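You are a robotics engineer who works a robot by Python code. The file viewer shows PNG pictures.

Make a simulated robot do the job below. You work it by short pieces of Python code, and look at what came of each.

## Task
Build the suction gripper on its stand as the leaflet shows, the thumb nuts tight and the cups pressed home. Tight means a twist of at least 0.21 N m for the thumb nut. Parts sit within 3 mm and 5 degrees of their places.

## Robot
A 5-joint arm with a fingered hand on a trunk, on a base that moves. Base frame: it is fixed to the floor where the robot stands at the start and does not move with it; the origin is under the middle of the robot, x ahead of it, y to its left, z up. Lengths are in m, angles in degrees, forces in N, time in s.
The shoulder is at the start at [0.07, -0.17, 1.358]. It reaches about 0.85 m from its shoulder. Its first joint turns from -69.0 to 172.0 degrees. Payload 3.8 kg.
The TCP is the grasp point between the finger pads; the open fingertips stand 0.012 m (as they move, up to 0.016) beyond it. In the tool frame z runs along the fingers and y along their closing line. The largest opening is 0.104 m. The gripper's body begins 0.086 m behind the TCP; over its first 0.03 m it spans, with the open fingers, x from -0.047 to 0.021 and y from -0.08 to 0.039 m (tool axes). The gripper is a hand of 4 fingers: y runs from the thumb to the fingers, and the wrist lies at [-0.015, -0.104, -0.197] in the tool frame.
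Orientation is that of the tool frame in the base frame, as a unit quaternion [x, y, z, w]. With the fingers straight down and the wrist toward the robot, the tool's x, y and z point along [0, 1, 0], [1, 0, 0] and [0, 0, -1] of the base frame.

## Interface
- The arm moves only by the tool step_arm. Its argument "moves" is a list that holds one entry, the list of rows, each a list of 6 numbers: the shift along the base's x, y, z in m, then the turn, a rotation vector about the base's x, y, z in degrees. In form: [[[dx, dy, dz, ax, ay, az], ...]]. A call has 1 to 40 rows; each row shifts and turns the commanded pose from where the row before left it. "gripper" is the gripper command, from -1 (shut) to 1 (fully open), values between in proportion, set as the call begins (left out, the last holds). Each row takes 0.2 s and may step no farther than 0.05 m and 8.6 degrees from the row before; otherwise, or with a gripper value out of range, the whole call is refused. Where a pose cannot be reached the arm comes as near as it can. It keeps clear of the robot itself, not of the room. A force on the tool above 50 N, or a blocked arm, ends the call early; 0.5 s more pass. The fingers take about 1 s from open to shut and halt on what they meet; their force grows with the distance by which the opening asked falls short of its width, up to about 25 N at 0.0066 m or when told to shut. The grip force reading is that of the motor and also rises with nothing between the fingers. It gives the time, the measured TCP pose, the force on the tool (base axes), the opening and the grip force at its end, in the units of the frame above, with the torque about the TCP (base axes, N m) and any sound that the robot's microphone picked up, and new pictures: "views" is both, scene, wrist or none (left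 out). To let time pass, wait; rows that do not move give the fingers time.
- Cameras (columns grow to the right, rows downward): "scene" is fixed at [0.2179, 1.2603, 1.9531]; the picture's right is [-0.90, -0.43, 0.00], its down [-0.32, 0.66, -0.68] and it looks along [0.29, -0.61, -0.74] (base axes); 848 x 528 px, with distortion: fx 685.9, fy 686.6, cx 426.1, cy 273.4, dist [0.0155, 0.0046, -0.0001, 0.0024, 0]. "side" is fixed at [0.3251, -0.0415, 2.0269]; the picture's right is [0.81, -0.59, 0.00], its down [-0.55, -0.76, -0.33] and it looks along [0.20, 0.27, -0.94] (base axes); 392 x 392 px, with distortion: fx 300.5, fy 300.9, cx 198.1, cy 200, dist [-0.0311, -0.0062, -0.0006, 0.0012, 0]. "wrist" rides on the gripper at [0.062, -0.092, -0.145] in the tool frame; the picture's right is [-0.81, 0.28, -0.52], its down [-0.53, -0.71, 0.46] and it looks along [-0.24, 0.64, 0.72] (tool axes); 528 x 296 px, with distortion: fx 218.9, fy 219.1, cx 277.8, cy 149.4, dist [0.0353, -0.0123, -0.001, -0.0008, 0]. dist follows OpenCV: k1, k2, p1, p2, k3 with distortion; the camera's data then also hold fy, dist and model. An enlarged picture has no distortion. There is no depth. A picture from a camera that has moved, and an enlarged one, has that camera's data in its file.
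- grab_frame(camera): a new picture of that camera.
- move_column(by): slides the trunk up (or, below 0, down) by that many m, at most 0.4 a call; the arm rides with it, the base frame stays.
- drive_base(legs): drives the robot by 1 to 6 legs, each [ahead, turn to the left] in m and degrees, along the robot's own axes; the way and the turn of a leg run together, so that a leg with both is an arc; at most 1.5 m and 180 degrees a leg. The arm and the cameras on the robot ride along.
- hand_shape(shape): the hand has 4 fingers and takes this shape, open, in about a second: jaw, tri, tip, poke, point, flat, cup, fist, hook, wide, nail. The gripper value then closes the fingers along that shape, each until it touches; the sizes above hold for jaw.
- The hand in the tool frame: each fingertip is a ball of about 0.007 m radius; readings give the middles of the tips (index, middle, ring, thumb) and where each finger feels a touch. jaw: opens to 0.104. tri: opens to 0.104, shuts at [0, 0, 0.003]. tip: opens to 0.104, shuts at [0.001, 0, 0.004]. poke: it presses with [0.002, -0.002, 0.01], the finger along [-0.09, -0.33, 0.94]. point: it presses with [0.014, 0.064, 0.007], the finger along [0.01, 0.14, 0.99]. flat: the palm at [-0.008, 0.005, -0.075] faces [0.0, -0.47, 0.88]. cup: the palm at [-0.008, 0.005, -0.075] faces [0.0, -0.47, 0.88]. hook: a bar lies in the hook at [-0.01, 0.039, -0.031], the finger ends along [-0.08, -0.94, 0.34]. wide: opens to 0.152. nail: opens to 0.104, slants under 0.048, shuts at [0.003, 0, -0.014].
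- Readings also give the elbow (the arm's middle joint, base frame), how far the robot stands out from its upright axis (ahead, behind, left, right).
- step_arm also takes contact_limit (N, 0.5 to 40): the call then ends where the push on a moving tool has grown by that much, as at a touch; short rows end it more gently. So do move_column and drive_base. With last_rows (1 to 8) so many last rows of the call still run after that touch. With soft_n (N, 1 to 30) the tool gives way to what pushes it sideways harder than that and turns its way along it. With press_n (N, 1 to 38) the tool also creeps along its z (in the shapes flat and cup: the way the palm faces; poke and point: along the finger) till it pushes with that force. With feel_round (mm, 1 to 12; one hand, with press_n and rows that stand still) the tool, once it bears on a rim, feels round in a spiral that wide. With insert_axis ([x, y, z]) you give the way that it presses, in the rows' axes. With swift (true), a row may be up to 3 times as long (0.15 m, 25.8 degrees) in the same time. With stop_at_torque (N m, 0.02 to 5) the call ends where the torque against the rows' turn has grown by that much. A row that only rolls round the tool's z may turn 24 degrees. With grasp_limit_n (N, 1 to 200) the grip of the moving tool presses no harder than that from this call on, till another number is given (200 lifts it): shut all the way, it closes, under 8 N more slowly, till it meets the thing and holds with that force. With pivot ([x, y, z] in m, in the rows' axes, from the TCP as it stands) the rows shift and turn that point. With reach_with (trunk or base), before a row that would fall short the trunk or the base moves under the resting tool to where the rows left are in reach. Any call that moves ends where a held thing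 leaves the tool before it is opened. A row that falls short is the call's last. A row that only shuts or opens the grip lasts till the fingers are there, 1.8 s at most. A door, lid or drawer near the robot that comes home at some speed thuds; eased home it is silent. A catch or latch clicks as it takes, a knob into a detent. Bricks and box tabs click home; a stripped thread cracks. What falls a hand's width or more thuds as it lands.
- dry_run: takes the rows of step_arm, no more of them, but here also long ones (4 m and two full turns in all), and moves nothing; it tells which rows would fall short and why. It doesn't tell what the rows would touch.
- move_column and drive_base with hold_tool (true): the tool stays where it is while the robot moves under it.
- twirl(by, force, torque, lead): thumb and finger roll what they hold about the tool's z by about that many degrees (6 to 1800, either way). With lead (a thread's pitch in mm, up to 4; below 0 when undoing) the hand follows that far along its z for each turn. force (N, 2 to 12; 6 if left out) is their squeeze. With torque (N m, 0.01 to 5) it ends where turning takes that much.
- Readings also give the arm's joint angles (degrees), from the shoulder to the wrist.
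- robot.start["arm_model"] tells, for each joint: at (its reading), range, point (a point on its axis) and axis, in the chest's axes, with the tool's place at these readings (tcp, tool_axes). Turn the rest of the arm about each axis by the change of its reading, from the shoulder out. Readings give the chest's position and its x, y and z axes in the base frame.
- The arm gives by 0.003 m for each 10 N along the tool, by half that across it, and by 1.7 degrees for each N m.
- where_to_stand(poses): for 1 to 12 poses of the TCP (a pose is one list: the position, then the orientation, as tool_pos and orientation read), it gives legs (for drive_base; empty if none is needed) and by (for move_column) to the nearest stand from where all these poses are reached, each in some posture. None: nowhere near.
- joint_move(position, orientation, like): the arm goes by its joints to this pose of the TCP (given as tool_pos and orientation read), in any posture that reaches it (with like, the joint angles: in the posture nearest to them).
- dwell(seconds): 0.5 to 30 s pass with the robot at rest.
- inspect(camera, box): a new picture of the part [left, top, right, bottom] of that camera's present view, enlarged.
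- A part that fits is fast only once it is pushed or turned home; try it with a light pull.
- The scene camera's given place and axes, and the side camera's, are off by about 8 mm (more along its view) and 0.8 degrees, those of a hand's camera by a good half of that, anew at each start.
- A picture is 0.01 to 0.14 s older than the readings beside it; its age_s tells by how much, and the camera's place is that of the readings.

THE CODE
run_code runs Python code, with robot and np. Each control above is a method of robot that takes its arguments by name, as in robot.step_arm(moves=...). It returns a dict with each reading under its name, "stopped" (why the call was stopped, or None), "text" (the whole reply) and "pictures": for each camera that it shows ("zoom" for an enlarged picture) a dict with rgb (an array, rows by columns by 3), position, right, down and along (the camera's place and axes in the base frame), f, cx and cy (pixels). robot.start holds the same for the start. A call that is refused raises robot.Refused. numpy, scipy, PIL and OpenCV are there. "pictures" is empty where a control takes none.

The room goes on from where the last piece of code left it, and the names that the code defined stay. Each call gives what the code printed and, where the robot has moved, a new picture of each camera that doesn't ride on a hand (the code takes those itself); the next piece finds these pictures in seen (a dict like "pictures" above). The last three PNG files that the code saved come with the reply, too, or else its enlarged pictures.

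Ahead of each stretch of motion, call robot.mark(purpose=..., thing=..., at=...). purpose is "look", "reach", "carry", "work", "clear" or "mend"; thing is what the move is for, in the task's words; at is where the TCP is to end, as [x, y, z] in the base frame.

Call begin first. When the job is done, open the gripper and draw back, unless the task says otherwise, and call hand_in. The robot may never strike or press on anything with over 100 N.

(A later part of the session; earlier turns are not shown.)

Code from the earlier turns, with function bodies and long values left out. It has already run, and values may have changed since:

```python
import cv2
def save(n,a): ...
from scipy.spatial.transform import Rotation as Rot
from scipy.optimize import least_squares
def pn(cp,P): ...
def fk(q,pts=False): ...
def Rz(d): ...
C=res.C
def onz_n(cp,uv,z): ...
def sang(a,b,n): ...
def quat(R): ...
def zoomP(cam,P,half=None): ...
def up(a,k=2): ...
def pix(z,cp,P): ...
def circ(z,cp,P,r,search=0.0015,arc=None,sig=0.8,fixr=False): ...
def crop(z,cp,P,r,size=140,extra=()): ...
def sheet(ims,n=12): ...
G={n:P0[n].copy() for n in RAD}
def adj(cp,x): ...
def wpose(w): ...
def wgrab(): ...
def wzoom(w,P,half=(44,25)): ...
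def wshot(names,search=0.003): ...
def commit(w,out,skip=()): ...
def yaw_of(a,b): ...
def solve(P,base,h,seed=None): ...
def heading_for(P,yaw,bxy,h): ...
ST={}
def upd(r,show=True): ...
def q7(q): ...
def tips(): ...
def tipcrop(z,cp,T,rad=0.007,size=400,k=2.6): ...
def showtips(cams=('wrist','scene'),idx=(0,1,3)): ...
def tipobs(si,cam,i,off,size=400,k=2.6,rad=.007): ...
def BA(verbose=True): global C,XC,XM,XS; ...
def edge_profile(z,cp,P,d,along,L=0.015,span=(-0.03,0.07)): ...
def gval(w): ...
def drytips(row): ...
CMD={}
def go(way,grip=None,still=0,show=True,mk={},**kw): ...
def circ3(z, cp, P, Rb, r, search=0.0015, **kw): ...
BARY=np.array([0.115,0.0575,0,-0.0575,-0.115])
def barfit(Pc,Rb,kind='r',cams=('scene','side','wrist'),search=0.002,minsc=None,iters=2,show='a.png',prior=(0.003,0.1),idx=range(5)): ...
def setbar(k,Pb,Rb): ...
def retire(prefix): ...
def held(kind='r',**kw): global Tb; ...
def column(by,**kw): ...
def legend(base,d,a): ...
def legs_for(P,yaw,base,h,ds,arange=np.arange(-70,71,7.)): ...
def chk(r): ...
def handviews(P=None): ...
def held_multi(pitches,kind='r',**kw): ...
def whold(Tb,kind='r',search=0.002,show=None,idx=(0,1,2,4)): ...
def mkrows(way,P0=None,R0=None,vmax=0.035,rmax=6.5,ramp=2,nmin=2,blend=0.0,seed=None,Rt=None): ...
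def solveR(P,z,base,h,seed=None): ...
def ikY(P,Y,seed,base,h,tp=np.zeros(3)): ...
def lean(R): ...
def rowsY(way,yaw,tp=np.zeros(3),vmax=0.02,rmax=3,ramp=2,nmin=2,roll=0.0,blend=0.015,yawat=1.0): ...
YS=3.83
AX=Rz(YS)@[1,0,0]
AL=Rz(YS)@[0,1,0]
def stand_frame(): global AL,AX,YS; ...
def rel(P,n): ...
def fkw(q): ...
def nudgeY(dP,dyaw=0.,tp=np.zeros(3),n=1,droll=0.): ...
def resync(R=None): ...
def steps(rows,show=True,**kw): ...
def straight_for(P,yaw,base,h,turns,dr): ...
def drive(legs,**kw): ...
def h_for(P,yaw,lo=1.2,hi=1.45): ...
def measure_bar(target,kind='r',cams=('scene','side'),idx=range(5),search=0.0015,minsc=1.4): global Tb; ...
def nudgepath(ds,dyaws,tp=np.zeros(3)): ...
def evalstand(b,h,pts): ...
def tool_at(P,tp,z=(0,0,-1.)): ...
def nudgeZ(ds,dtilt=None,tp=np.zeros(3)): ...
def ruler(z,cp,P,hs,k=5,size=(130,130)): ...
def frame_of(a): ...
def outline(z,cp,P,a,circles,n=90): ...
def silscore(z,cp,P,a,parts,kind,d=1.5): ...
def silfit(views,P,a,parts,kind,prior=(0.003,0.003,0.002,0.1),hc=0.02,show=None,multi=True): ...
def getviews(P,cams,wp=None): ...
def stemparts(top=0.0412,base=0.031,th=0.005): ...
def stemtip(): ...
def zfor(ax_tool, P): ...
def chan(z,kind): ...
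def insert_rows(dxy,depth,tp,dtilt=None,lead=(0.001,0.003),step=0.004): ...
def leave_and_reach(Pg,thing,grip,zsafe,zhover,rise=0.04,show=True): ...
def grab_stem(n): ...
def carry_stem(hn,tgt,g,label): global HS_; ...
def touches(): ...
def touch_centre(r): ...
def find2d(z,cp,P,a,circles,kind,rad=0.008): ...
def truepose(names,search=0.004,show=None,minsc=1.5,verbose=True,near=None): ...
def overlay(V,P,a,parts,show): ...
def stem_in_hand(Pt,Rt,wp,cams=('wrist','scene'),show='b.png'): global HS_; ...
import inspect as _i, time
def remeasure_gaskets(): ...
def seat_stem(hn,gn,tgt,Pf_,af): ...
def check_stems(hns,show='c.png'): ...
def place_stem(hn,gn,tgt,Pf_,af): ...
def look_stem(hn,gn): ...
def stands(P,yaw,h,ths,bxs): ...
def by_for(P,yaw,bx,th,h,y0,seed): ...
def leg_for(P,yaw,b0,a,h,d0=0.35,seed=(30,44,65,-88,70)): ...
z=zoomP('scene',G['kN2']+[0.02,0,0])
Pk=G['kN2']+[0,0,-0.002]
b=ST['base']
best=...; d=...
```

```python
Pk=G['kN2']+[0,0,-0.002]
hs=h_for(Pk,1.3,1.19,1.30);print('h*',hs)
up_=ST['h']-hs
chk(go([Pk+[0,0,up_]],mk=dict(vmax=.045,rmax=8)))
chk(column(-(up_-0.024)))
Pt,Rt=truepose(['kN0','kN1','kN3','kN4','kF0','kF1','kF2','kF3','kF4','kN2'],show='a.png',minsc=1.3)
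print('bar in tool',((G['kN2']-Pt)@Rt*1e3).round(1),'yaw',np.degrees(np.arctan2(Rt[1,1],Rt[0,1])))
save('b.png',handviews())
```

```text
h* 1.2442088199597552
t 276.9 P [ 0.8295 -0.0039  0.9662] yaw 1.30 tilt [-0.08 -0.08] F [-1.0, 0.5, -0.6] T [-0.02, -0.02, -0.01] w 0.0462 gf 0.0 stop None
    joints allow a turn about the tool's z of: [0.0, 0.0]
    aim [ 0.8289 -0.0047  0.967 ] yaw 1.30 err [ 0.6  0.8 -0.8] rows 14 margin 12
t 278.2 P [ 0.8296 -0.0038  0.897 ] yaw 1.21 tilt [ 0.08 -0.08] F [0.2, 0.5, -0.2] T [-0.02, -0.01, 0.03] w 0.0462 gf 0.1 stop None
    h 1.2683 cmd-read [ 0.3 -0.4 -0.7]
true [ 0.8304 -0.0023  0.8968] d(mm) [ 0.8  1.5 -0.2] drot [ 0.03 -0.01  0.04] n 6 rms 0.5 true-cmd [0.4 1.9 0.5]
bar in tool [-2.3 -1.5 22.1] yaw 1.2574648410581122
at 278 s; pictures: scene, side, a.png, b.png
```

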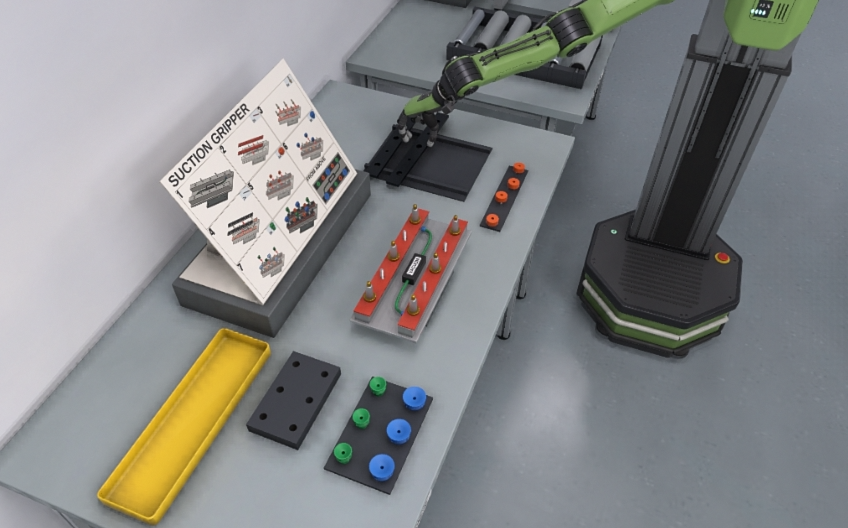

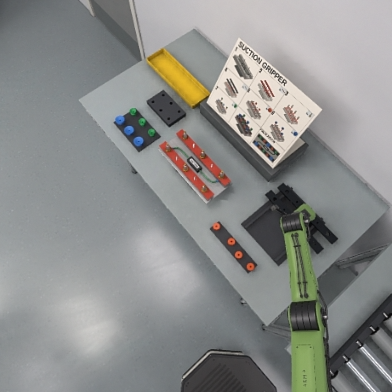

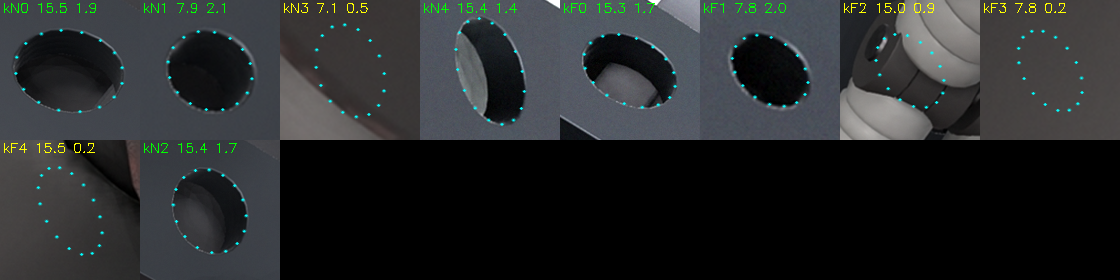

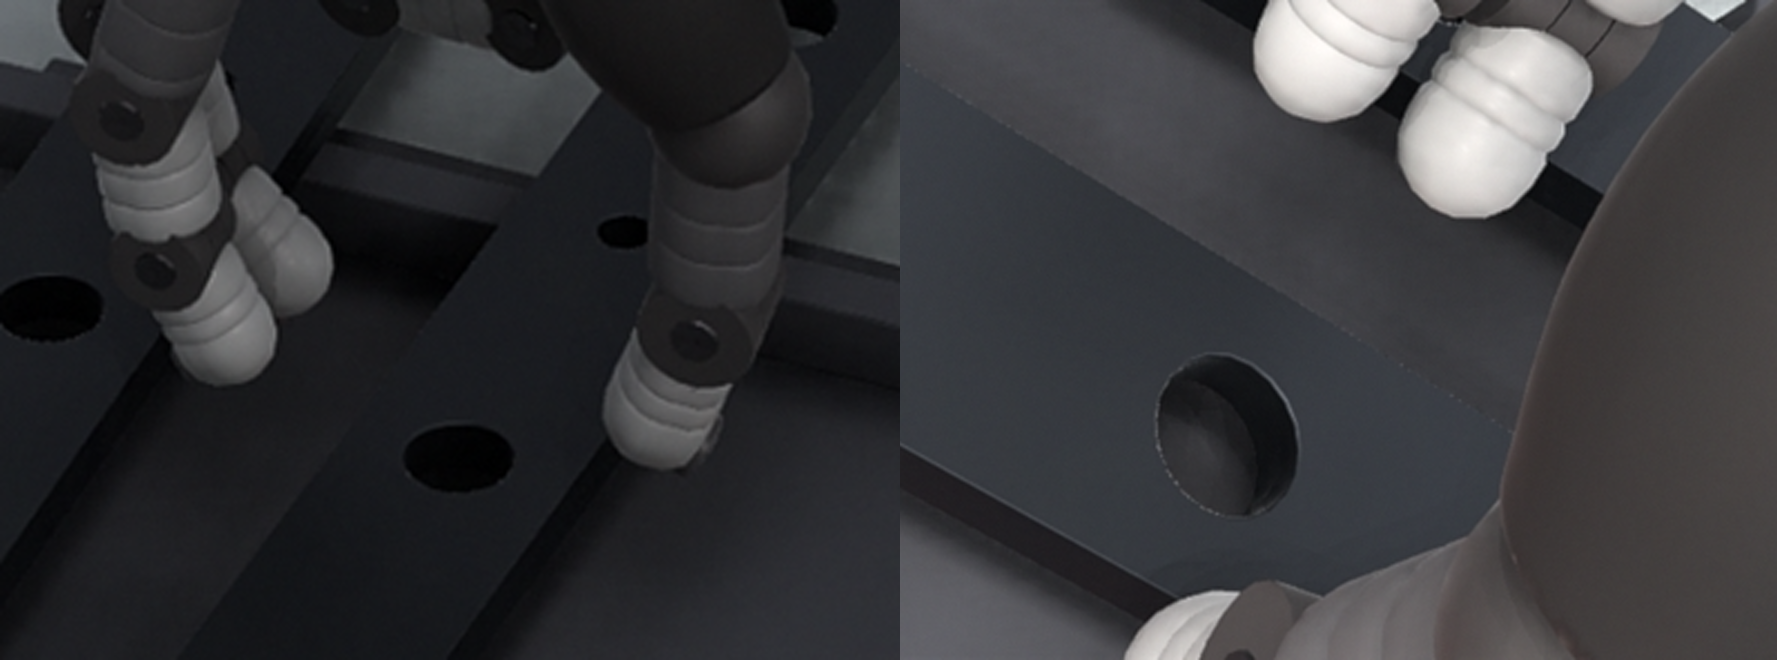

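```python
g=(G['kN2']-Pt)@Rt
chk(steps(nudgeZ([Rt@((g-[0,-0.0005,0])*[1,1,0])+[0,0,-0.004]])))
Pt,Rt=truepose(['kN0','kN1','kN4','kF0','kF1','kN2'],minsc=1.3)
chk(column(Pk[2]-Pt[2],contact_limit=4))
Pt,Rt=truepose(['kN0','kN1','kN4','kF0','kF1','kN2'],minsc=1.3)
g=(G['kN2']-Pt)@Rt;print('bar in tool',(g*1e3).round(1))
assert abs(g[2]+0.002)<0.0015
chk(steps([[0]*6],gripper=-1,grasp_limit_n=20))
Tb=(g,Rt.T@Rz(1.3));T0=whold(Tb,kind='k',show='a.png')
save('b.png',handviews())
```

```text
t 279.3 P [ 0.8288 -0.0048  0.8918] yaw 0.65 tilt [ 0.   -0.16] F [0.0, -0.3, 0.3] T [0.01, 0.0, 0.01] w 0.0462 gf 0.0 stop None
    joints allow a turn about the tool's z of: [0.0, 0.0]
true [ 0.8275 -0.0044  0.8928] d(mm) [-1.3  0.4  1. ] drot [ 0.02 -0.   -0.03] n 6 rms 0.5 true-cmd [-1.5  2.1  0.5]
t 281.2 P [ 0.8276 -0.006   0.8719] yaw 0.65 tilt [ 0.   -0.16] F [-0.2, 0.0, 0.1] T [-0.01, 0.02, 0.04] w 0.0462 gf 0.0 stop None
    h 1.2497 cmd-read [ 1.2 -0.1  0.3]
true [ 0.8283 -0.0043  0.8716] d(mm) [ 0.7  1.7 -0.3] drot [-0.02  0.02 -0.  ] n 6 rms 0.6 true-cmd [-0.6  1.9 -0.6]
bar in tool [-0.4  0.7 -3.2]
t 282.7 P [ 0.8275 -0.006   0.8719] yaw 0.73 tilt [ 0.08 -0.08] F [0.7, -0.2, 1.2] T [0.01, -0.05, 0.02] w 0.027 gf 20.1 stop None
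    mean force: [-0.07, -0.06, 0.16] | touch: [[0.0078, 0.0157, 0.0045], [-0.0096, 0.0165, 0.004], -, [0.0001, -0.0177, 0.0027]] | joints allow a turn about the tool's z of: [0.0, 0.0]
bar [ 0.8267 -0.0064  0.8751] yaw 0.95 pitch(+y end up) 0.03 n 4 res [ 0.  -0.1 -0.   0.1 -0.   0.   0.  -0. ]
   in hand [-0.4 -0.8 -3.2] pitch 0.11 yaw 0.22
at 283 s; pictures: scene, side, a.png, b.png
```

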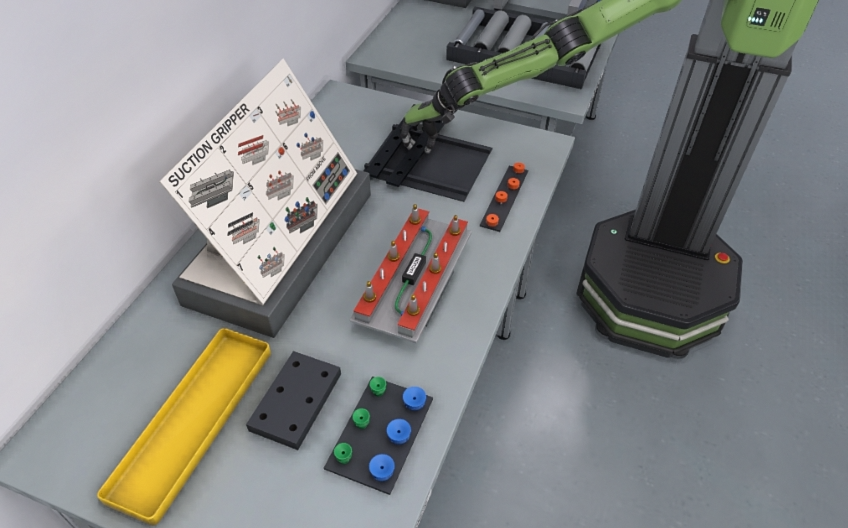

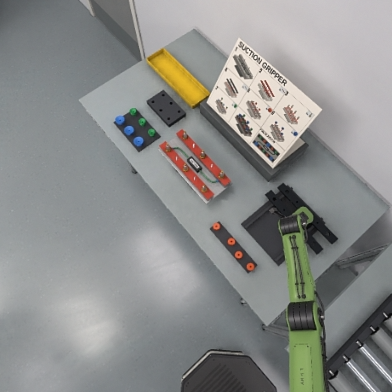

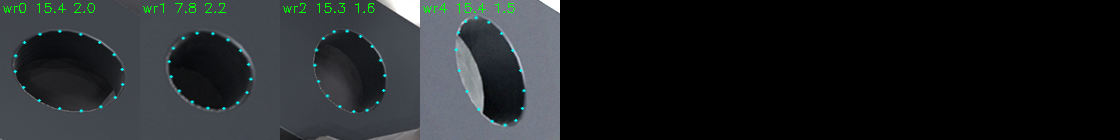

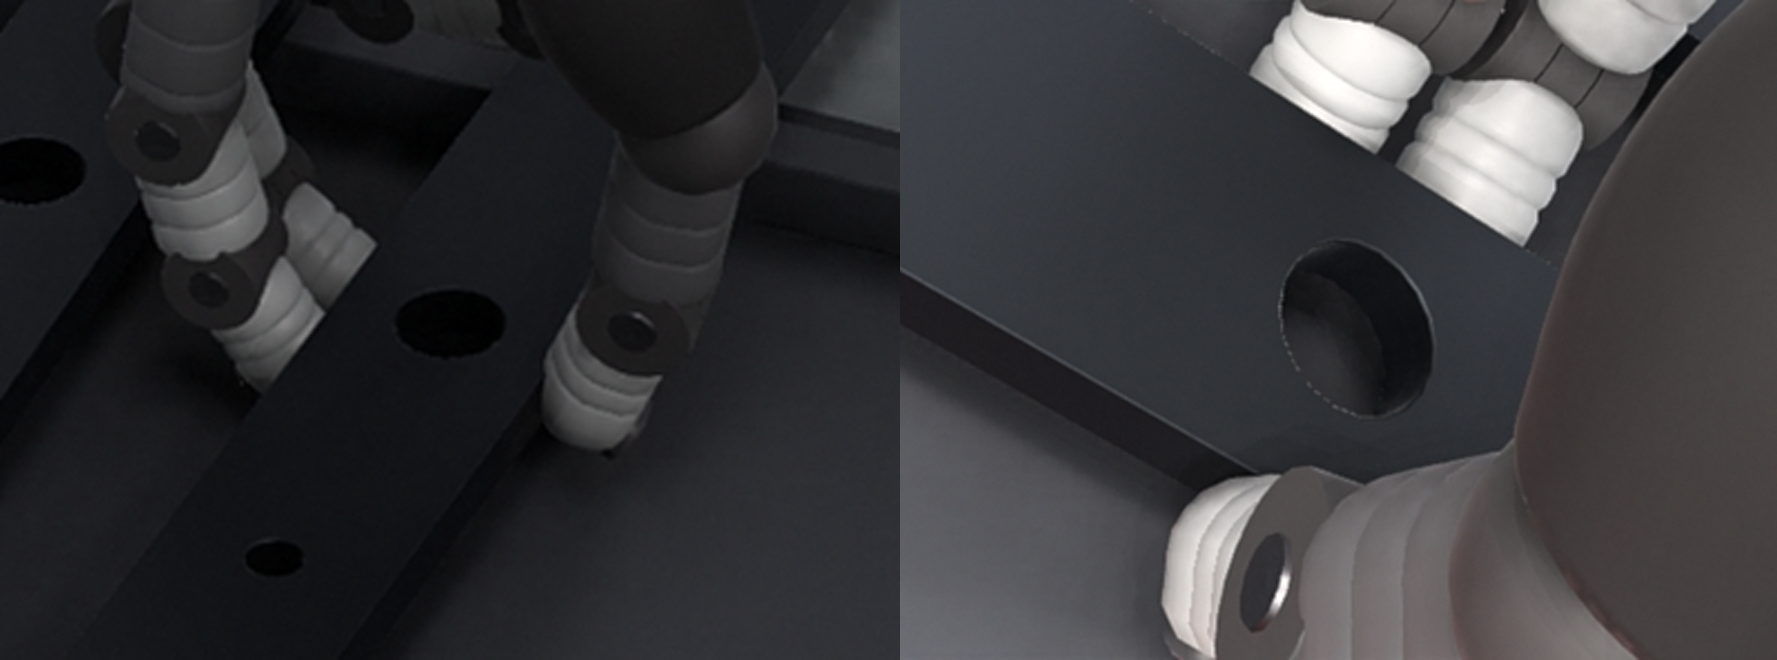

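```python
robot.mark(purpose='carry',thing='first black bar onto the near rail',at=(G['hN1']+[0,0,0.014]).tolist())
chk(column(0.025))
Tb=whold(T0,kind='k',show='a.png')
print(ST['fingertips'])
```

```text
t 283.7 P [ 0.8298 -0.0056  0.8961] yaw 0.57 tilt [-0.08 -0.41] F [-0.8, 1.4, -2.0] T [-0.02, 0.03, -0.03] w 0.026 gf 20.1 stop None
    touch: [[0.0089, 0.016, 0.0042], [-0.0083, 0.0157, 0.004], -, [0.0006, -0.0176, 0.0031]]
    h 1.2709 cmd-read [-1.  -0.5  1.1]
bar [ 0.8289 -0.0052  0.8985] yaw 0.44 pitch(+y end up) 0.51 n 4 res [-0.  -0.  -0.1  0.1  0.1 -0.2 -0.   0. ]
   in hand [ 0.4 -0.9 -2.4] pitch 0.91 yaw -0.12
[[0.0097, 0.0195, 0.0043], [-0.0074, 0.0204, 0.0042], [-0.0249, -0.0055, -0.0651], [0.0008, -0.0238, 0.0029]]
at 284 s; pictures: scene, side, a.png
```

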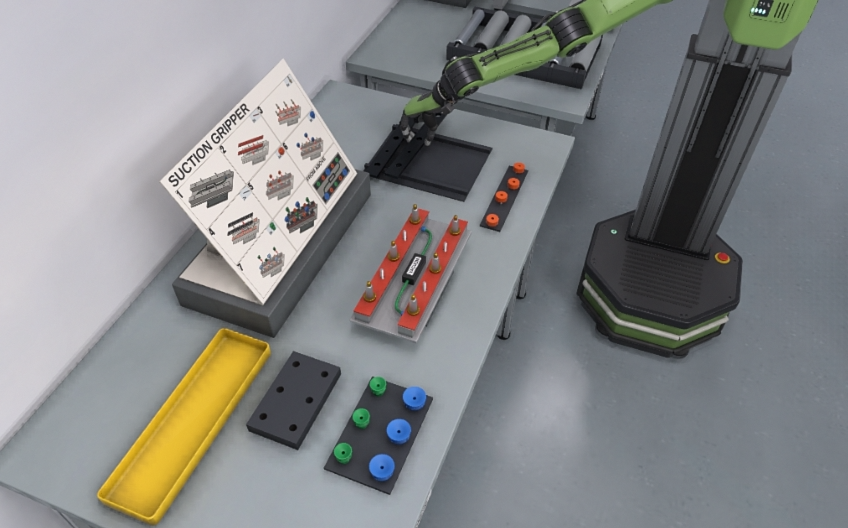

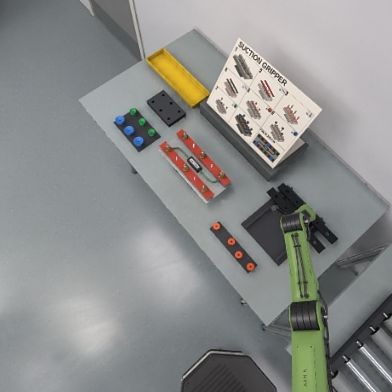

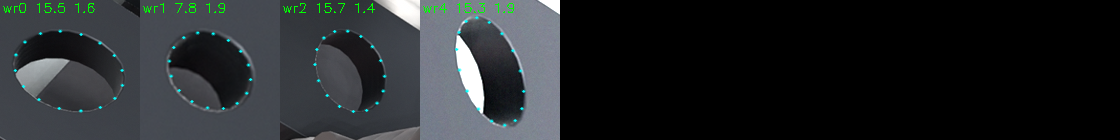

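```python
chk(column(0.114))
Tb=whold(Tb,kind='k',show='a.png')
for a in(0,2,4,6):
    d,b,m,q,Pc,el,dh=leg_for(np.r_[G['hN1'][:2],ST['P'][2]],YS,ST['base'],a,ST['h'],0.4)
    print(a,'d %.3f'%d,np.round(b,3),'m %.0f'%m,q.round(0),Pc.round(3),'%.3f'%dh,(Rz(ST['base'][2])@Pc+[ST['base'][0],ST['base'][1],ST['h']]).round(3))
```

```text
t 285.6 P [ 0.8288 -0.0065  1.009 ] yaw 0.65 tilt [-0.08 -0.41] F [0.0, -0.6, -2.2] T [-0.01, 0.01, -0.06] w 0.0259 gf 20.0 stop None
    touch: [[0.0091, 0.0158, 0.0034], [-0.0089, 0.0165, 0.0034], -, [0.0009, -0.0184, 0.003]]
    h 1.3861 cmd-read [0.  0.4 2.2]
bar [ 0.8271 -0.0047  1.0114] yaw -0.08 pitch(+y end up) 0.80 n 4 res [-0.   0.   0.   0.   0.  -0.1 -0.   0. ]
   in hand [ 1.8 -1.7 -2.4] pitch 1.21 yaw -0.72
0 d 0.427 [ 0.123 -0.112 95.434] m 12 [  20.   39.   86. -103.   79.] [ 0.475 -0.517 -0.377] 0.124 [ 0.633 -0.015  1.009]
2 d 0.402 [ 0.119 -0.138 97.434] m 15 [  22.   40.   80. -100.   79.] [ 0.482 -0.541 -0.377] 0.113 [ 0.656 -0.006  1.009]
4 d 0.380 [ 0.115 -0.161 99.434] m 18 [ 25.  41.  74. -97.  78.] [ 0.485 -0.565 -0.377] 0.104 [ 0.68  -0.001  1.009]
6 d 0.359 [  0.111  -0.182 101.434] m 20 [ 28.  42.  68. -95.  78.] [ 0.485 -0.589 -0.377] 0.098 [0.705 0.001 1.009]
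at 286 s; pictures: scene, side, a.png
```

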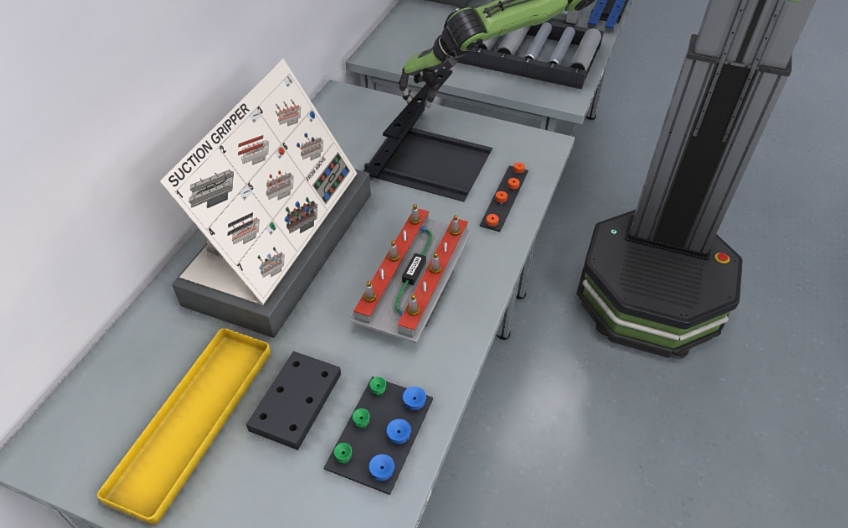

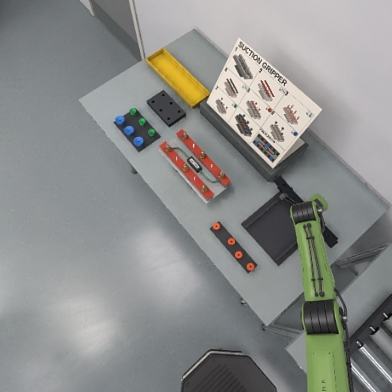

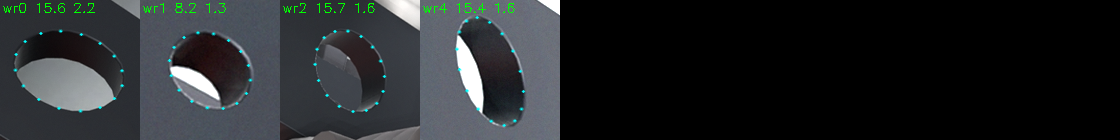

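```python
def yawof(R):return np.degrees(np.arctan2(R[1,1],R[0,1]))
def toolfor(Tb,Pbar,yaw=None,roll=False):
    """tool pose that puts the held bar level at Pbar"""
    Rb=Rz(YS if yaw is None else yaw);R=Rb@Tb[1].T
    if not roll: # the bar's roll is not measured: keep the pinch line level
        y=R[:,1].copy();y[2]=0;y/=np.linalg.norm(y);ax_=np.cross(R[:,1],y);R=Rot.from_rotvec(ax_).as_matrix()@R
    return Pbar-R@Tb[0],R
def leg_forR(P,R,b0,a,h,d0=0.38,seed=(25,41,74,-97,78)):
    q=np.array(seed,float);ds=[d0,d0+0.02];es=[]
    for d in ds:
        q,R_,m=solveR(P,R[:,2],legend(b0,d,a),h,q);es.append(yawof(R_)-yawof(R))
    for _ in range(8):
        d=ds[-1]-es[-1]*(ds[-1]-ds[-2])/(es[-1]-es[-2]);d=np.clip(d,ds[-1]-.04,ds[-1]+.04);q,R_,m=solveR(P,R[:,2],legend(b0,d,a),h,q);ds.append(d);es.append(yawof(R_)-yawof(R))
        if abs(es[-1])<0.003:break
    return d,legend(b0,d,a),(m if abs(es[-1])<0.05 else -99),q
Pt_,R_=toolfor(Tb,np.r_[G['hN1'][:2],1.0114],YS+0.6)
d,b,m,q=leg_forR(Pt_,R_,ST['base'],4,ST['h']);print(d,b,m,q.round(0))
Pn,Rn=fkw(q);print(Pn,yawof(Rn),np.degrees(Rn[:2,2]))
chk(go([Pn],mk=dict(vmax=.035,rmax=6,Rt=Rn[:,2])))
Tb=whold(Tb,kind='k',show='a.png');print(ST['fingertips'])
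```

```text
0.3790891937331647 (np.float64(0.11466130969606902), np.float64(-0.1615736239392475), np.float64(99.43408500957578)) 17.766737988563037 [ 25.  41.  74. -97.  76.]
[ 0.6821 -0.0023  1.009 ] 1.1355458855011256 [ 0.024  -1.2102]
t 287.3 P [ 0.6826 -0.0035  1.0081] yaw 1.14 tilt [ 0.17 -0.97] F [0.0, -0.1, -2.2] T [0.02, 0.01, 0.04] w 0.0257 gf 20.2 stop None
    touch: [[0.0099, 0.016, 0.0047], [-0.0088, 0.0162, 0.004], -, [-0.0004, -0.0181, 0.0027]] | joints allow a turn about the tool's z of: [0.0, 0.0]
    aim [ 0.6821 -0.0023  1.009 ] yaw 1.14 err [ 0.5 -1.2 -0.9] rows 6 margin 18
bar [ 0.6802 -0.0038  1.0099] yaw 1.80 pitch(+y end up) -0.06 n 4 res [-0.  -0.   0.   0.1  0.  -0.1  0.   0. ]
   in hand [-0.2 -2.4 -1.8] pitch 0.91 yaw 0.67
[[0.0097, 0.0195, 0.0043], [-0.0088, 0.0202, 0.0038], [-0.0257, -0.0054, -0.0659], [-0.0002, -0.0224, 0.0032]]
at 287 s; pictures: scene, side, a.png
```

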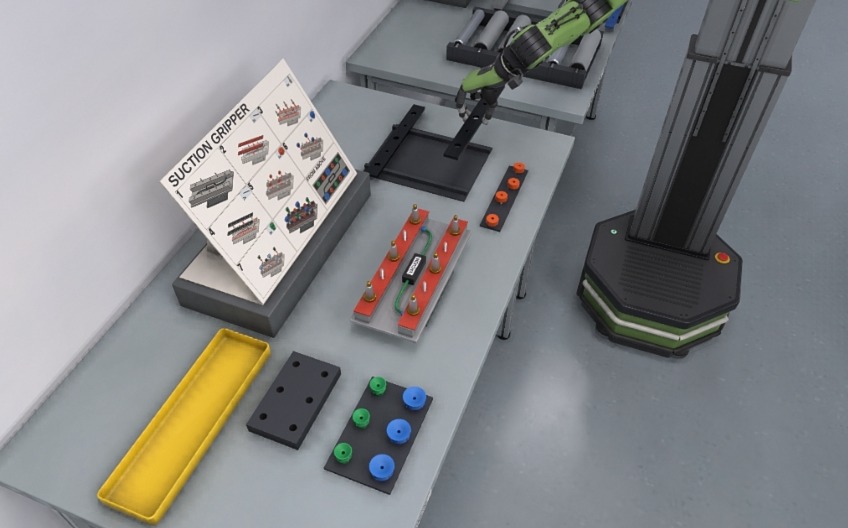

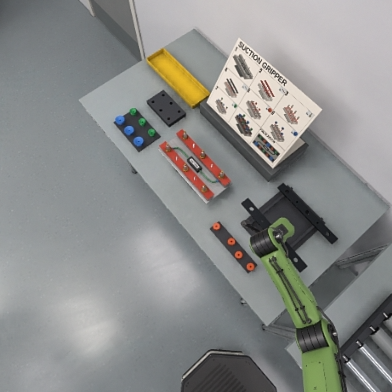

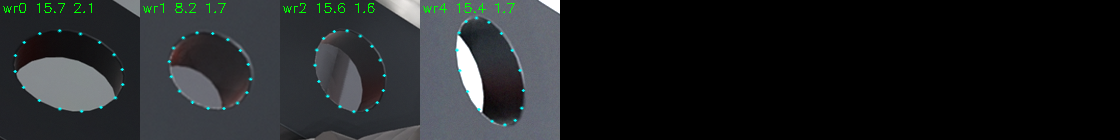

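```python
Pt_,R_=toolfor(Tb,np.r_[G['hN1'][:2],1.0099],YS+0.3)
for a in (3,3.5,4,4.5):
    d,b,m,q=leg_forR(Pt_,R_,ST['base'],a,ST['h'])
    Pn=Rz(a)@(ST['P']-[ST['base'][0],ST['base'][1],0])+[b[0],b[1],0];print(a,round(d,4),np.round(b,3),round(m),'arrives off by',((Pn-Pt_)*1e3).round(1))
    if a==3.5:leg=[d,a]
chk(drive([leg]))
Pb,Rb=measure_bar('hN1',kind='k',minsc=1.2)
```

```text
3 0.3949 [ 0.116 -0.145 98.428] 16 arrives off by [11.3  4.5  0. ]
3.5 0.3893 [ 0.115 -0.151 98.928] 17 arrives off by [5.4 3.1 0. ]
4 0.384 [ 0.114 -0.157 99.428] 17 arrives off by [-0.5  1.7  0. ]
4.5 0.3788 [ 0.113 -0.162 99.928] 18 arrives off by [-6.5  0.5  0. ]
t 289.9 P [0.6041 0.4015 1.0084] yaw 4.46 tilt [ 0.12 -0.89] F [-0.6, -0.3, -1.9] T [0.04, 0.01, 0.0] w 0.0257 gf 20.3 stop None
    touch: [[0.0089, 0.0159, 0.0047], [-0.0093, 0.0161, 0.0044], -, [-0.0002, -0.0184, 0.004]]
    base [ 0.1173 -0.1634 98.7549] 1.3863 cmd-read [-0.5  2.1 -0.3]
bar [0.6021 0.4029 1.0113] yaw 4.62 pitch(+y end up) 0.01 n 3 res [ 0.3 -0.  -0.3  0.2  0.  -0.1]
   in hand [ 1.6 -1.9 -3. ] pitch 0.91 yaw 0.16
bar [0.6024 0.4029 1.011 ] yaw 4.45 pitch(+y end up) 0.30 n 4 res [-1.5 -0.3 -1.2 -0.6 -1.3  1.5 -0.6  0.5]
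   hole 1 [ 8.7 -7.8 78.6]
   hole 2 [ 9.3 -7.8 78.3]
   hole 3 [ 9.9 -7.8 78. ]
at 290 s; pictures: scene, side, b.png, a.png
```

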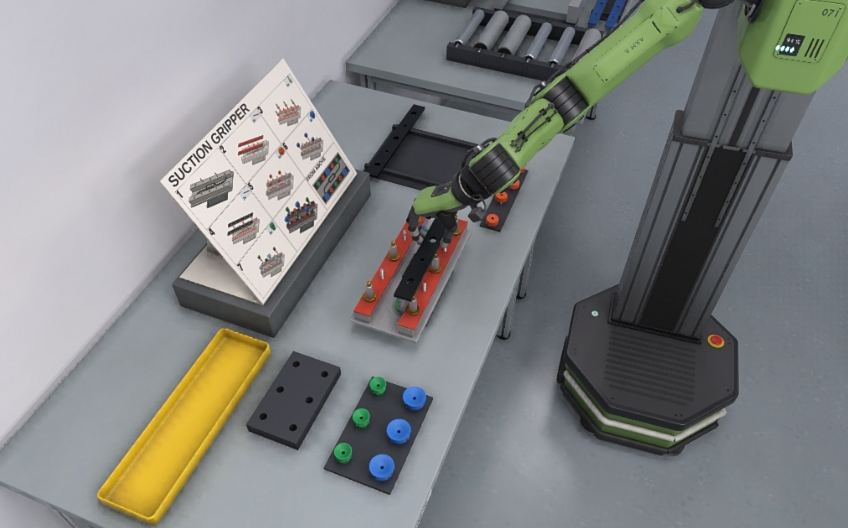

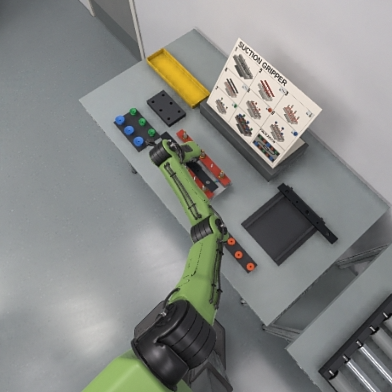

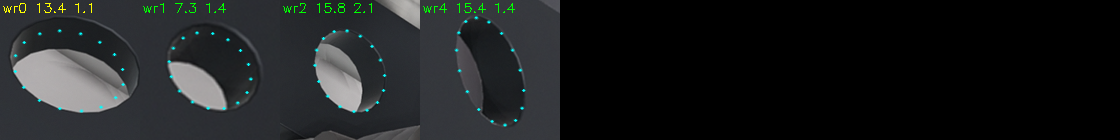

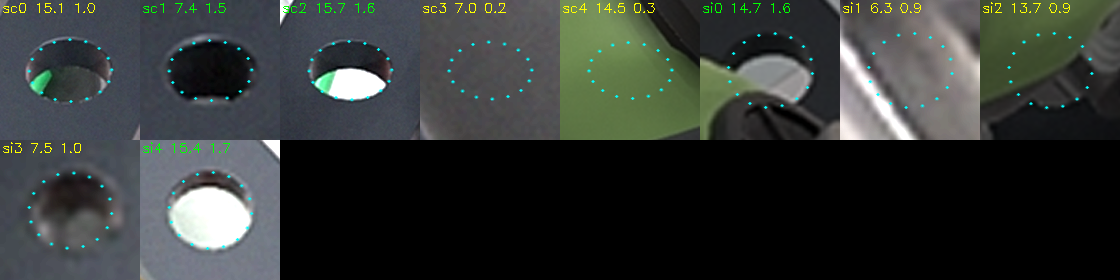

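```python
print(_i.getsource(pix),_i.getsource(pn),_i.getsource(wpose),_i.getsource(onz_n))
from scipy.ndimage import map_coordinates, gaussian_filter, gaussian_filter1d
from scipy.spatial import ConvexHull
def bar_edges(cp,Pb,Rb,dims):
    """silhouette samples in the bar frame: point, and a second point a little toward the open (brighter) side"""
    Lh,Wh,T,rb,rs=dims;c=(cp[0]-Pb)@Rb;S=[]
    # long and short edges that are silhouettes
    for sgn in(-1,1):
        z=-T if sgn*c[0]>Wh else 0.
        for y in np.linspace(-Lh+.004,Lh-.004,76):S.append(((sgn*Wh,y,z),(0,1,0),(sgn,0,0),0))
        z=-T if sgn*c[1]>Lh else 0.
        for x in np.linspace(-Wh+.003,Wh-.003,12):S.append(((x,sgn*Lh,z),(1,0,0),(0,sgn,0),1))
    for i,y0 in enumerate(BARY):
        r=rb if i%2==0 else rs
        for a in np.linspace(0,2*np.pi,40 if i%2==0 else 20,endpoint=False):
            u=np.array([np.cos(a),np.sin(a),0])
            for z,z2 in((0,-T),(-T,0)):
                p=np.array([0,y0,z])+r*u;t=(z2-c[2])/(p[2]-c[2]);p2=c+(p-c)*t
                if np.hypot(p2[0],p2[1]-y0)<r-0.0007:S.append((p,(-u[1],u[0],0),-u,2))
    return [np.array(k,float) for k in zip(*S)]
def barviews(Pb,Rb,cams):
    V=[];w=wgrab() if 'wrist' in cams else None
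    for cam in cams:
        for y in {'scene':(0.08,-0.08),'side':(0.105,0,-0.105),'wrist':(0.115,0.057,0,-0.115)}[cam]:
            P=Pb+Rb@[0,y,0]
            z=wzoom(w,P,(66,37)) if cam=='wrist' else zoomP(cam,P)
            if z is None:continue
            g=np.sqrt(gaussian_filter(z['rgb'].astype(float).max(2),1.2)+4)
            V.append(dict(cam=cam,z=z,cp=wpose(z) if cam=='wrist' else C[cam],g=g,y=y))
    return V
def pixs(z,cp,P):return np.array(pix(z,cp,P)) 
print(pixs(zoomP('scene',Pb),C['scene'],np.array([Pb,Pb+[0,0.01,0]])))
```

```text
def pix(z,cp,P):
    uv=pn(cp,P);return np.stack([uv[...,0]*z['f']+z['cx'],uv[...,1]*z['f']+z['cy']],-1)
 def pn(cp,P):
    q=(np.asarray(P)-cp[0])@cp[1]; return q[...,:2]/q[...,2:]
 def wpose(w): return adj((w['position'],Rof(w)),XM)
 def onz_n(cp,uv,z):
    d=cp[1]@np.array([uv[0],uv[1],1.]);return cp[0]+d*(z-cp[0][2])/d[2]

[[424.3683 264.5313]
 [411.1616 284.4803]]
at 290 s; pictures: 1849_zoom.png
```

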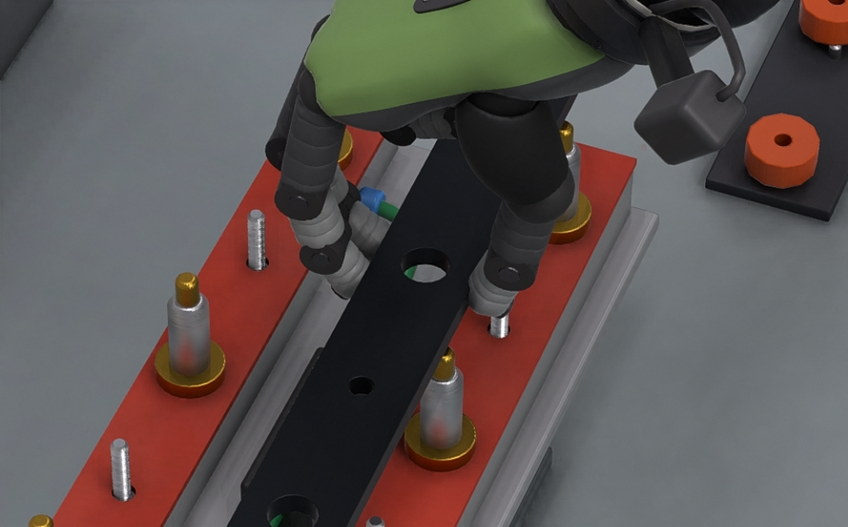

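```python
KD=[0.155,0.0175,0.008,0.00765,0.00385]
def barsil(Pb,Rb,V,dims=None,free_dims=False,sched=(0.003,0.0015,0.0008,0.0005),show='a.png',prior=(0.004,0.08),wsig=0.0004):
    dims=np.array(KD if dims is None else dims,float)
    for it,srch in enumerate(sched):
        O=[]
        for v in V:
            z,cp,g=v['z'],v['cp'],v['g'];p,t,n,kind=bar_edges(cp,Pb,Rb,dims)
            own=np.abs(p[:,1:2]-np.array([k['y'] for k in V if k['cam']==v['cam']])[None]).min(1)>=np.abs(p[:,1]-v['y'])-1e-9
            W=Pb+p@Rb.T;u=pix(z,cp,W);tt=pix(z,cp,W+1e-4*t@Rb.T)-u;nn=pix(z,cp,W+1e-4*n@Rb.T)-u
            tt/=np.linalg.norm(tt,axis=1)[:,None];N=np.c_[-tt[:,1],tt[:,0]];N*=np.sign((N*nn).sum(1))[:,None]
            sc=z['f']/np.linalg.norm(W-cp[0],axis=1);H,Wd=g.shape
            s=np.linspace(-1,1,41);rr=np.maximum(srch*sc,2.0)
            X=u[:,None]+N[:,None]*(s[None]*rr[:,None])[...,None];dd=np.maximum(1.3,0.00025*sc)[:,None,None]*N[:,None]
            smp=lambda X:map_coordinates(g,[X[...,1],X[...,0]],order=1,mode='nearest')
            a,b=smp(X+dd),smp(X-dd);gr=a-b;k=np.argmax(gr*(1-0.25*s**2),1);i=np.arange(len(u))
            inner=smp(X[i,k]-N*np.maximum(3.5,0.0007*sc)[:,None]);dark=np.percentile(inner[own],25) if own.any() else 0
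            ok=own&(k>0)&(k<40)&(gr[i,k]>0.6)&(inner<dark+1.6)&(X[...,0].min(1)>3)&(X[...,1].min(1)>3)&(X[...,0].max(1)<Wd-4)&(X[...,1].max(1)<H-4)
            kk=np.clip(k,1,39);den=gr[i,kk-1]-2*gr[i,kk]+gr[i,kk+1];off=np.clip(0.5*(gr[i,kk-1]-gr[i,kk+1])/np.minimum(den,-1e-6),-1,1)
            e=u+N*((s[kk]+off*0.05)*rr)[:,None]
            O.append((v,p[ok],n[ok],kind[ok],e[ok],N[ok],sc[ok]));v['pts']=(u,e,ok)
        def f(x):
            R=Rot.from_rotvec(x[3:6]).as_matrix()@Rb;out=[]
            for v,p,n,kind,e,N,sc in O:
                if not len(p):continue
                p2=p.copy()
                if free_dims:
                    p2+=n*np.choose(kind.astype(int),[x[6],x[7],-x[8]])[:,None];p2[:,2]*=(1+x[9]/dims[2])
                d=((pix(v['z'],v['cp'],Pb+x[:3]+p2@R.T)-e)*N).sum(1)/sc
                out.append(d/(wsig if v['cam']=='wrist' else 0.00015 if v['cam']=='scene' else 0.0002))
            f.parts=out
            return np.r_[np.concatenate(out),x[:3]/prior[0],x[3:6]/prior[1],x[6:]/0.002]
        s=least_squares(f,np.zeros(10 if free_dims else 6),loss='cauchy',f_scale=max(1.5,srch/0.0006),x_scale=1e-3);x=s.x
        Pb=Pb+x[:3];Rb=Rot.from_rotvec(x[3:6]).as_matrix()@Rb
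        if free_dims:dims+=[x[7],x[6],x[9],x[8],x[8]]
    f(x);barsil.dims=dims
    print('bar',Pb,'yaw %.2f pitch %.2f roll %.2f'%(np.degrees(np.arctan2(-Rb[0,1],Rb[1,1])),np.degrees(np.arcsin(Rb[2,1])),np.degrees(np.arcsin(Rb[2,0]))),[(o[0]['cam'][:2],len(r),round(float(np.median(np.abs(r))),1)) for o,r in zip([o for o in O if len(o[1])],f.parts)],(dims*1e3).round(2) if free_dims else '')
    if show:
        ims=[]
        for v in V:
            im=np.clip(np.sqrt(v['z']['rgb']/255.)*255,0,255).astype(np.uint8).copy();u,e,ok=v['pts']
            for q,o in zip(u,ok):
                if abs(q).max()<5000:cv2.circle(im,(int(q[0]*16),int(q[1]*16)),20,(0,255,0) if o else (255,255,0),-1,cv2.LINE_AA,4)
            ims.append(cv2.resize(im,(int(im.shape[1]*380/im.shape[0]),380),interpolation=cv2.INTER_AREA))
        rows=[];cur=[]
        for im in ims:
            if sum(k.shape[1] for k in cur)+im.shape[1]>1650:rows.append(np.hstack(cur));cur=[]
            cur.append(im)
        rows.append(np.hstack(cur));Wm=max(r.shape[1] for r in rows);save(show,np.vstack([np.pad(r,((0,0),(0,Wm-r.shape[1]),(0,0))) for r in rows]))
    return Pb,Rb
V=barviews(Pb,Rb,('scene','side','wrist'))
P1,R1=barsil(Pb,Rb,[v for v in V if v['cam']!='wrist'],free_dims=True,show=None)
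P2,R2=barsil(Pb,Rb,[v for v in V if v['cam']=='wrist'],dims=barsil.dims,show=None)
P3,R3=barsil(P1,R1,V,dims=barsil.dims,free_dims=True)
```

```text
bar [0.6023 0.4029 1.0109] yaw 4.52 pitch 0.20 roll -0.11 [('sc', 75, 0.3), ('sc', 37, 0.5), ('si', 64, 0.5), ('si', 29, 0.7), ('si', 91, 0.5)] [154.99  16.81   7.18   7.79   3.99]
bar [0.602  0.403  1.0117] yaw 4.61 pitch 0.23 roll 0.90 [('wr', 53, 0.2), ('wr', 32, 0.1), ('wr', 38, 0.2), ('wr', 65, 0.2)] 
bar [0.6022 0.4029 1.0113] yaw 4.51 pitch 0.13 roll 0.37 [('sc', 73, 0.3), ('sc', 35, 0.6), ('si', 63, 0.5), ('si', 30, 0.8), ('si', 92, 0.6), ('wr', 55, 0.5), ('wr', 30, 0.4), ('wr', 39, 0.4), ('wr', 63, 0.4)] [154.92  16.74   7.62   7.89   4.09]
at 290 s; pictures: a.png
```

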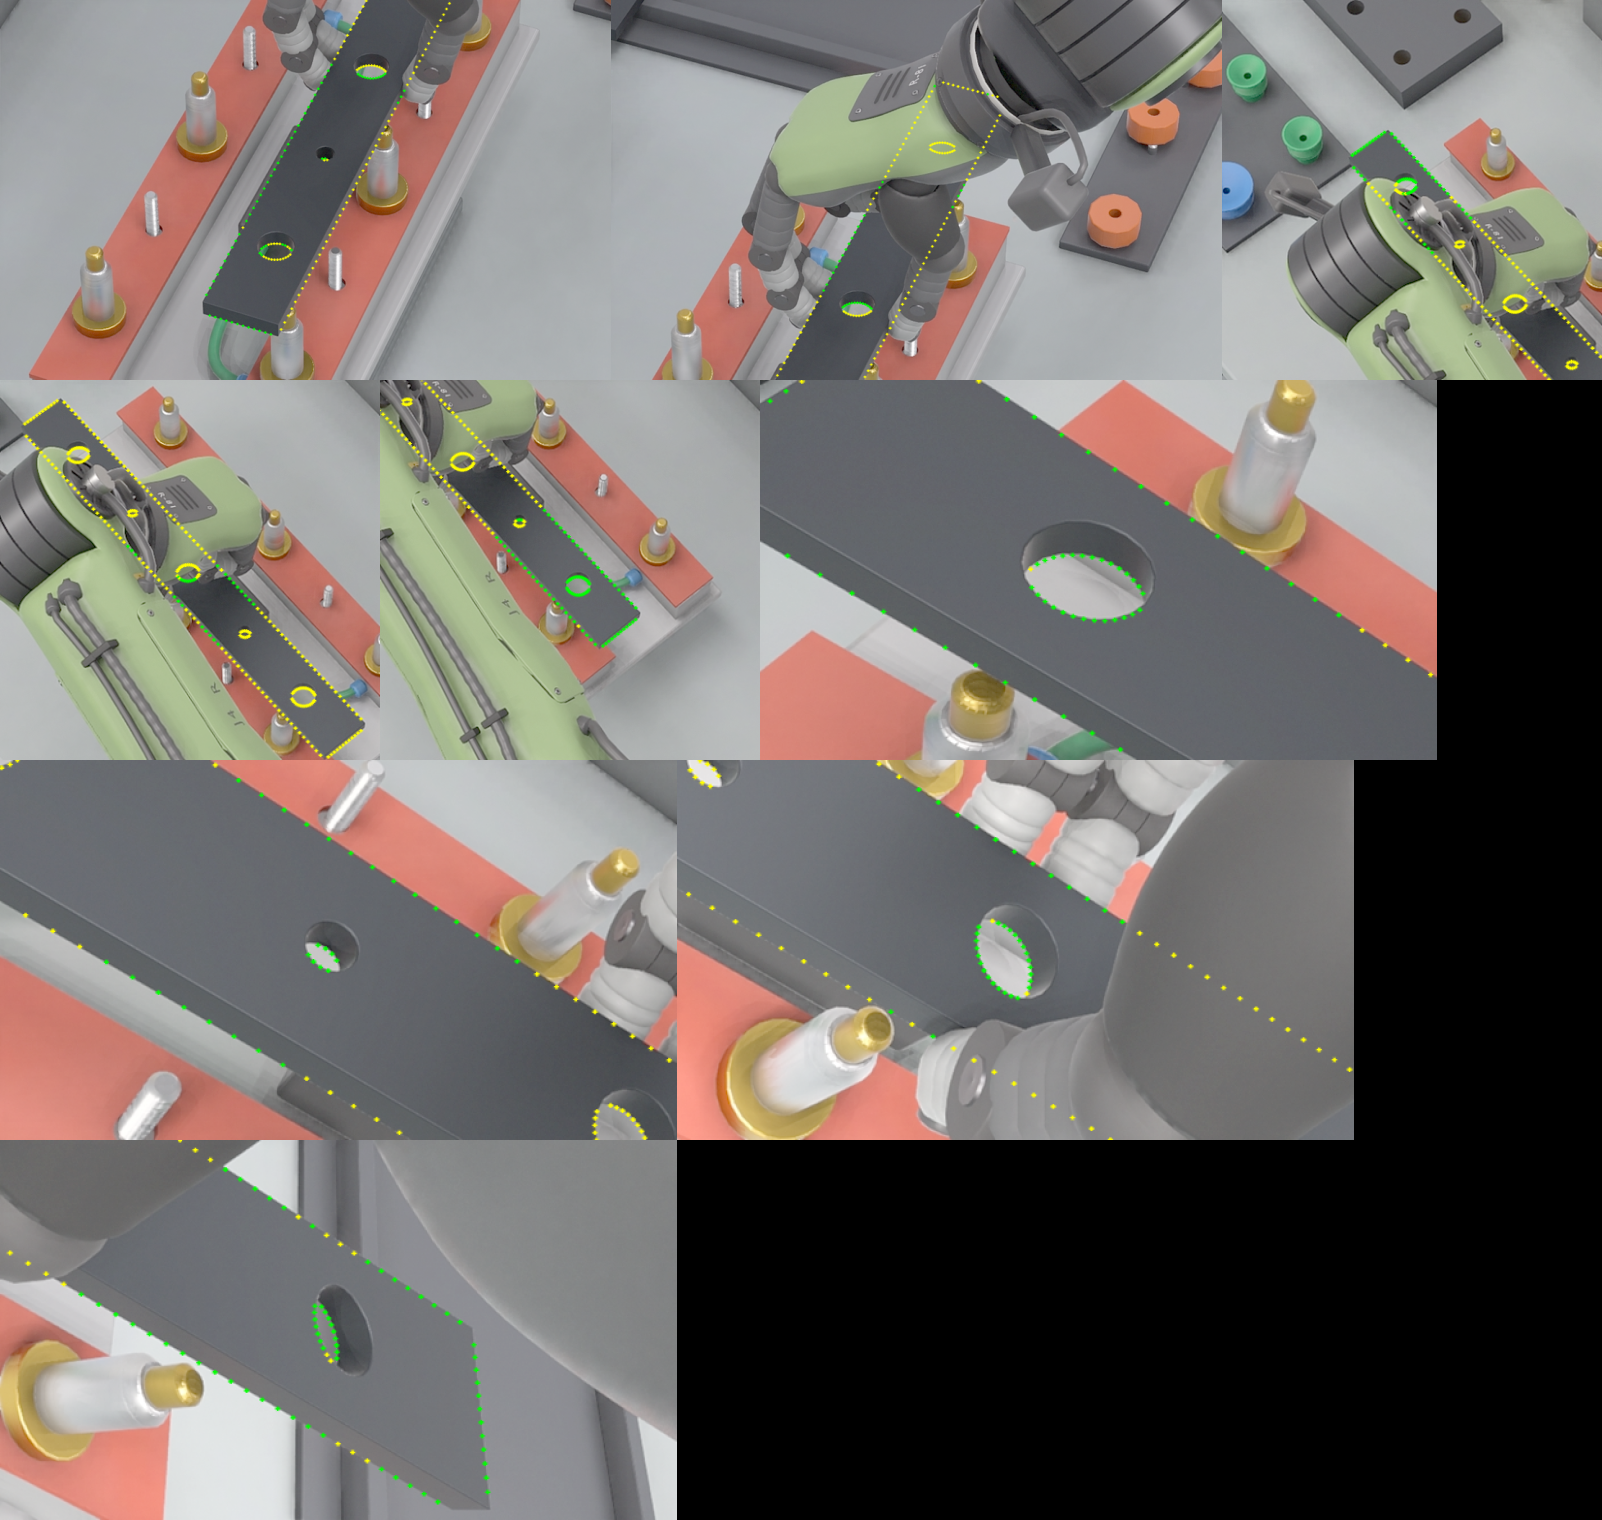

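```python
KD=list(barsil.dims);Pb,Rb=P3,R3
def bar_inhand(Pb,Rb):
    global Tb
    Tb=((Pb-ST['P'])@ST['R'],ST['R'].T@Rb);ay=Tb[1][:,1]
    print('   in hand',(Tb[0]*1e3).round(1),'pitch %.2f yaw %.2f'%(np.degrees(np.arcsin(-ay[2])),np.degrees(np.arctan2(-ay[1],ay[0]))))
bar_inhand(Pb,Rb)
def baryaw(Rb):return np.degrees(np.arctan2(-Rb[0,1],Rb[1,1]))
tgtN=G['hN1']-0.0001*AX-0.0004*AL
d=(tgtN-Pb)*[1,1,0];dy=YS-baryaw(Rb)
Pp,Rp=fkw(ST['q'])
for dz in(-0.01,0,0.01,0.02):
    q,Pt,R,m=ikY(Pp+Rp@Tb[0]+d+[0,0,dz],Rz(dy)@Rp[:,1],ST['q'],ST['base'],ST['h'],Tb[0])
    Rn=R@Rp.T@Rb;print(dz,'pitch %.2f'%np.degrees(np.arcsin(Rn[2,1])),'yaw %.2f'%baryaw(Rn),round(m),(q-ST['q']).round(1))
```

```text
in hand [ 1.5 -1.8 -3. ] pitch 1.03 yaw 0.05
-0.01 pitch 3.88 yaw 3.82 21 [-1.7 -1.   1.3  2.5  4.2]
0 pitch 3.15 yaw 3.82 19 [-0.8 -0.6  1.9  0.6  3.1]
0.01 pitch 2.52 yaw 3.82 17 [ 0.1 -0.3  2.5 -1.1  2. ]
0.02 pitch 1.98 yaw 3.82 15 [ 1.   0.   3.1 -2.8  1. ]
at 290 s; pictures: none, as the robot has not moved
```

```python
Pt_,R_=toolfor(Tb,np.r_[tgtN[:2],Pb[2]-0.004])
d_,b,m,q=leg_forR(Pt_,R_,ST['base'],0,ST['h'],0.02,ST['q']);print(d_,m)
chk(drive([[d_,0]]))
def bar_now(cams=('scene','side','wrist'),show='a.png',tgt=None):
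    P0,R0=ST['P']+ST['R']@Tb[0],ST['R']@Tb[1]
    Pb,Rb=barsil(P0,R0,barviews(P0,R0,cams),show=show,wsig=0.0006);bar_inhand(Pb,Rb)
    if tgt is not None:
        print('   holes off (AX,AL) and bottom over rail:',[(np.array([(p:=Pb+Rb@[0,y,-0.008]-tgt-AL*y)@AX,p@AL,p[2]])*1e3).round(1).tolist() for y in (0.115,0,-0.115)])
    return Pb,Rb
Pb,Rb=bar_now(show=None,tgt=tgtN)
def bar_opts(tgt,dzs):
    d=(tgt-Pb)*[1,1,0];dy=YS-baryaw(Rb);Pp,Rp=fkw(ST['q'])
    for dz in dzs:
        q,Pt,R,m=ikY(Pp+Rp@Tb[0]+d+[0,0,dz],Rz(dy)@Rp[:,1],ST['q'],ST['base'],ST['h'],Tb[0])
        Rn=R@Rp.T@Rb;print('dz',dz,'pitch %.2f'%np.degrees(np.arcsin(Rn[2,1])),'m',round(m))
    return d,dy
d,dy=bar_opts(tgtN,(-0.015,-0.008,0,0.008))
```

```text
0.013146368163097024 16.663600543388426
t 291.1 P [0.6031 0.4173 1.0066] yaw 4.62 tilt [ 0.2  -0.96] F [-0.5, 0.4, -2.3] T [0.02, -0.01, -0.02] w 0.0257 gf 20.3 stop None
    touch: [[0.0087, 0.016, 0.0045], [-0.0089, 0.0162, 0.0044], -, [0.0, -0.0178, 0.0031]]
    base [ 0.1155 -0.1463 98.7427] 1.3861 cmd-read [-1.4 -0.6  1.4]
bar [0.6001 0.4187 1.0096] yaw 4.47 pitch -0.11 roll 0.10 [('sc', 91, 0.4), ('sc', 36, 0.4), ('si', 57, 0.5), ('si', 36, 1.2), ('si', 94, 0.5), ('wr', 12, 0.3), ('wr', 4, 0.5), ('wr', 23, 0.3)] 
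   in hand [ 1.6 -2.9 -3. ] pitch 0.86 yaw -0.15
   holes off (AX,AL) and bottom over rail: [[6.8, 8.6, 68.6], [8.2, 8.6, 68.8], [9.5, 8.6, 69.0]]
dz -0.015 pitch -0.01 m 18
dz -0.008 pitch -0.51 m 17
dz 0 pitch -1.02 m 15
dz 0.008 pitch -1.47 m 14
at 291 s; pictures: scene, side, 1876_zoom.png, 1877_zoom.png, 1878_zoom.png
```

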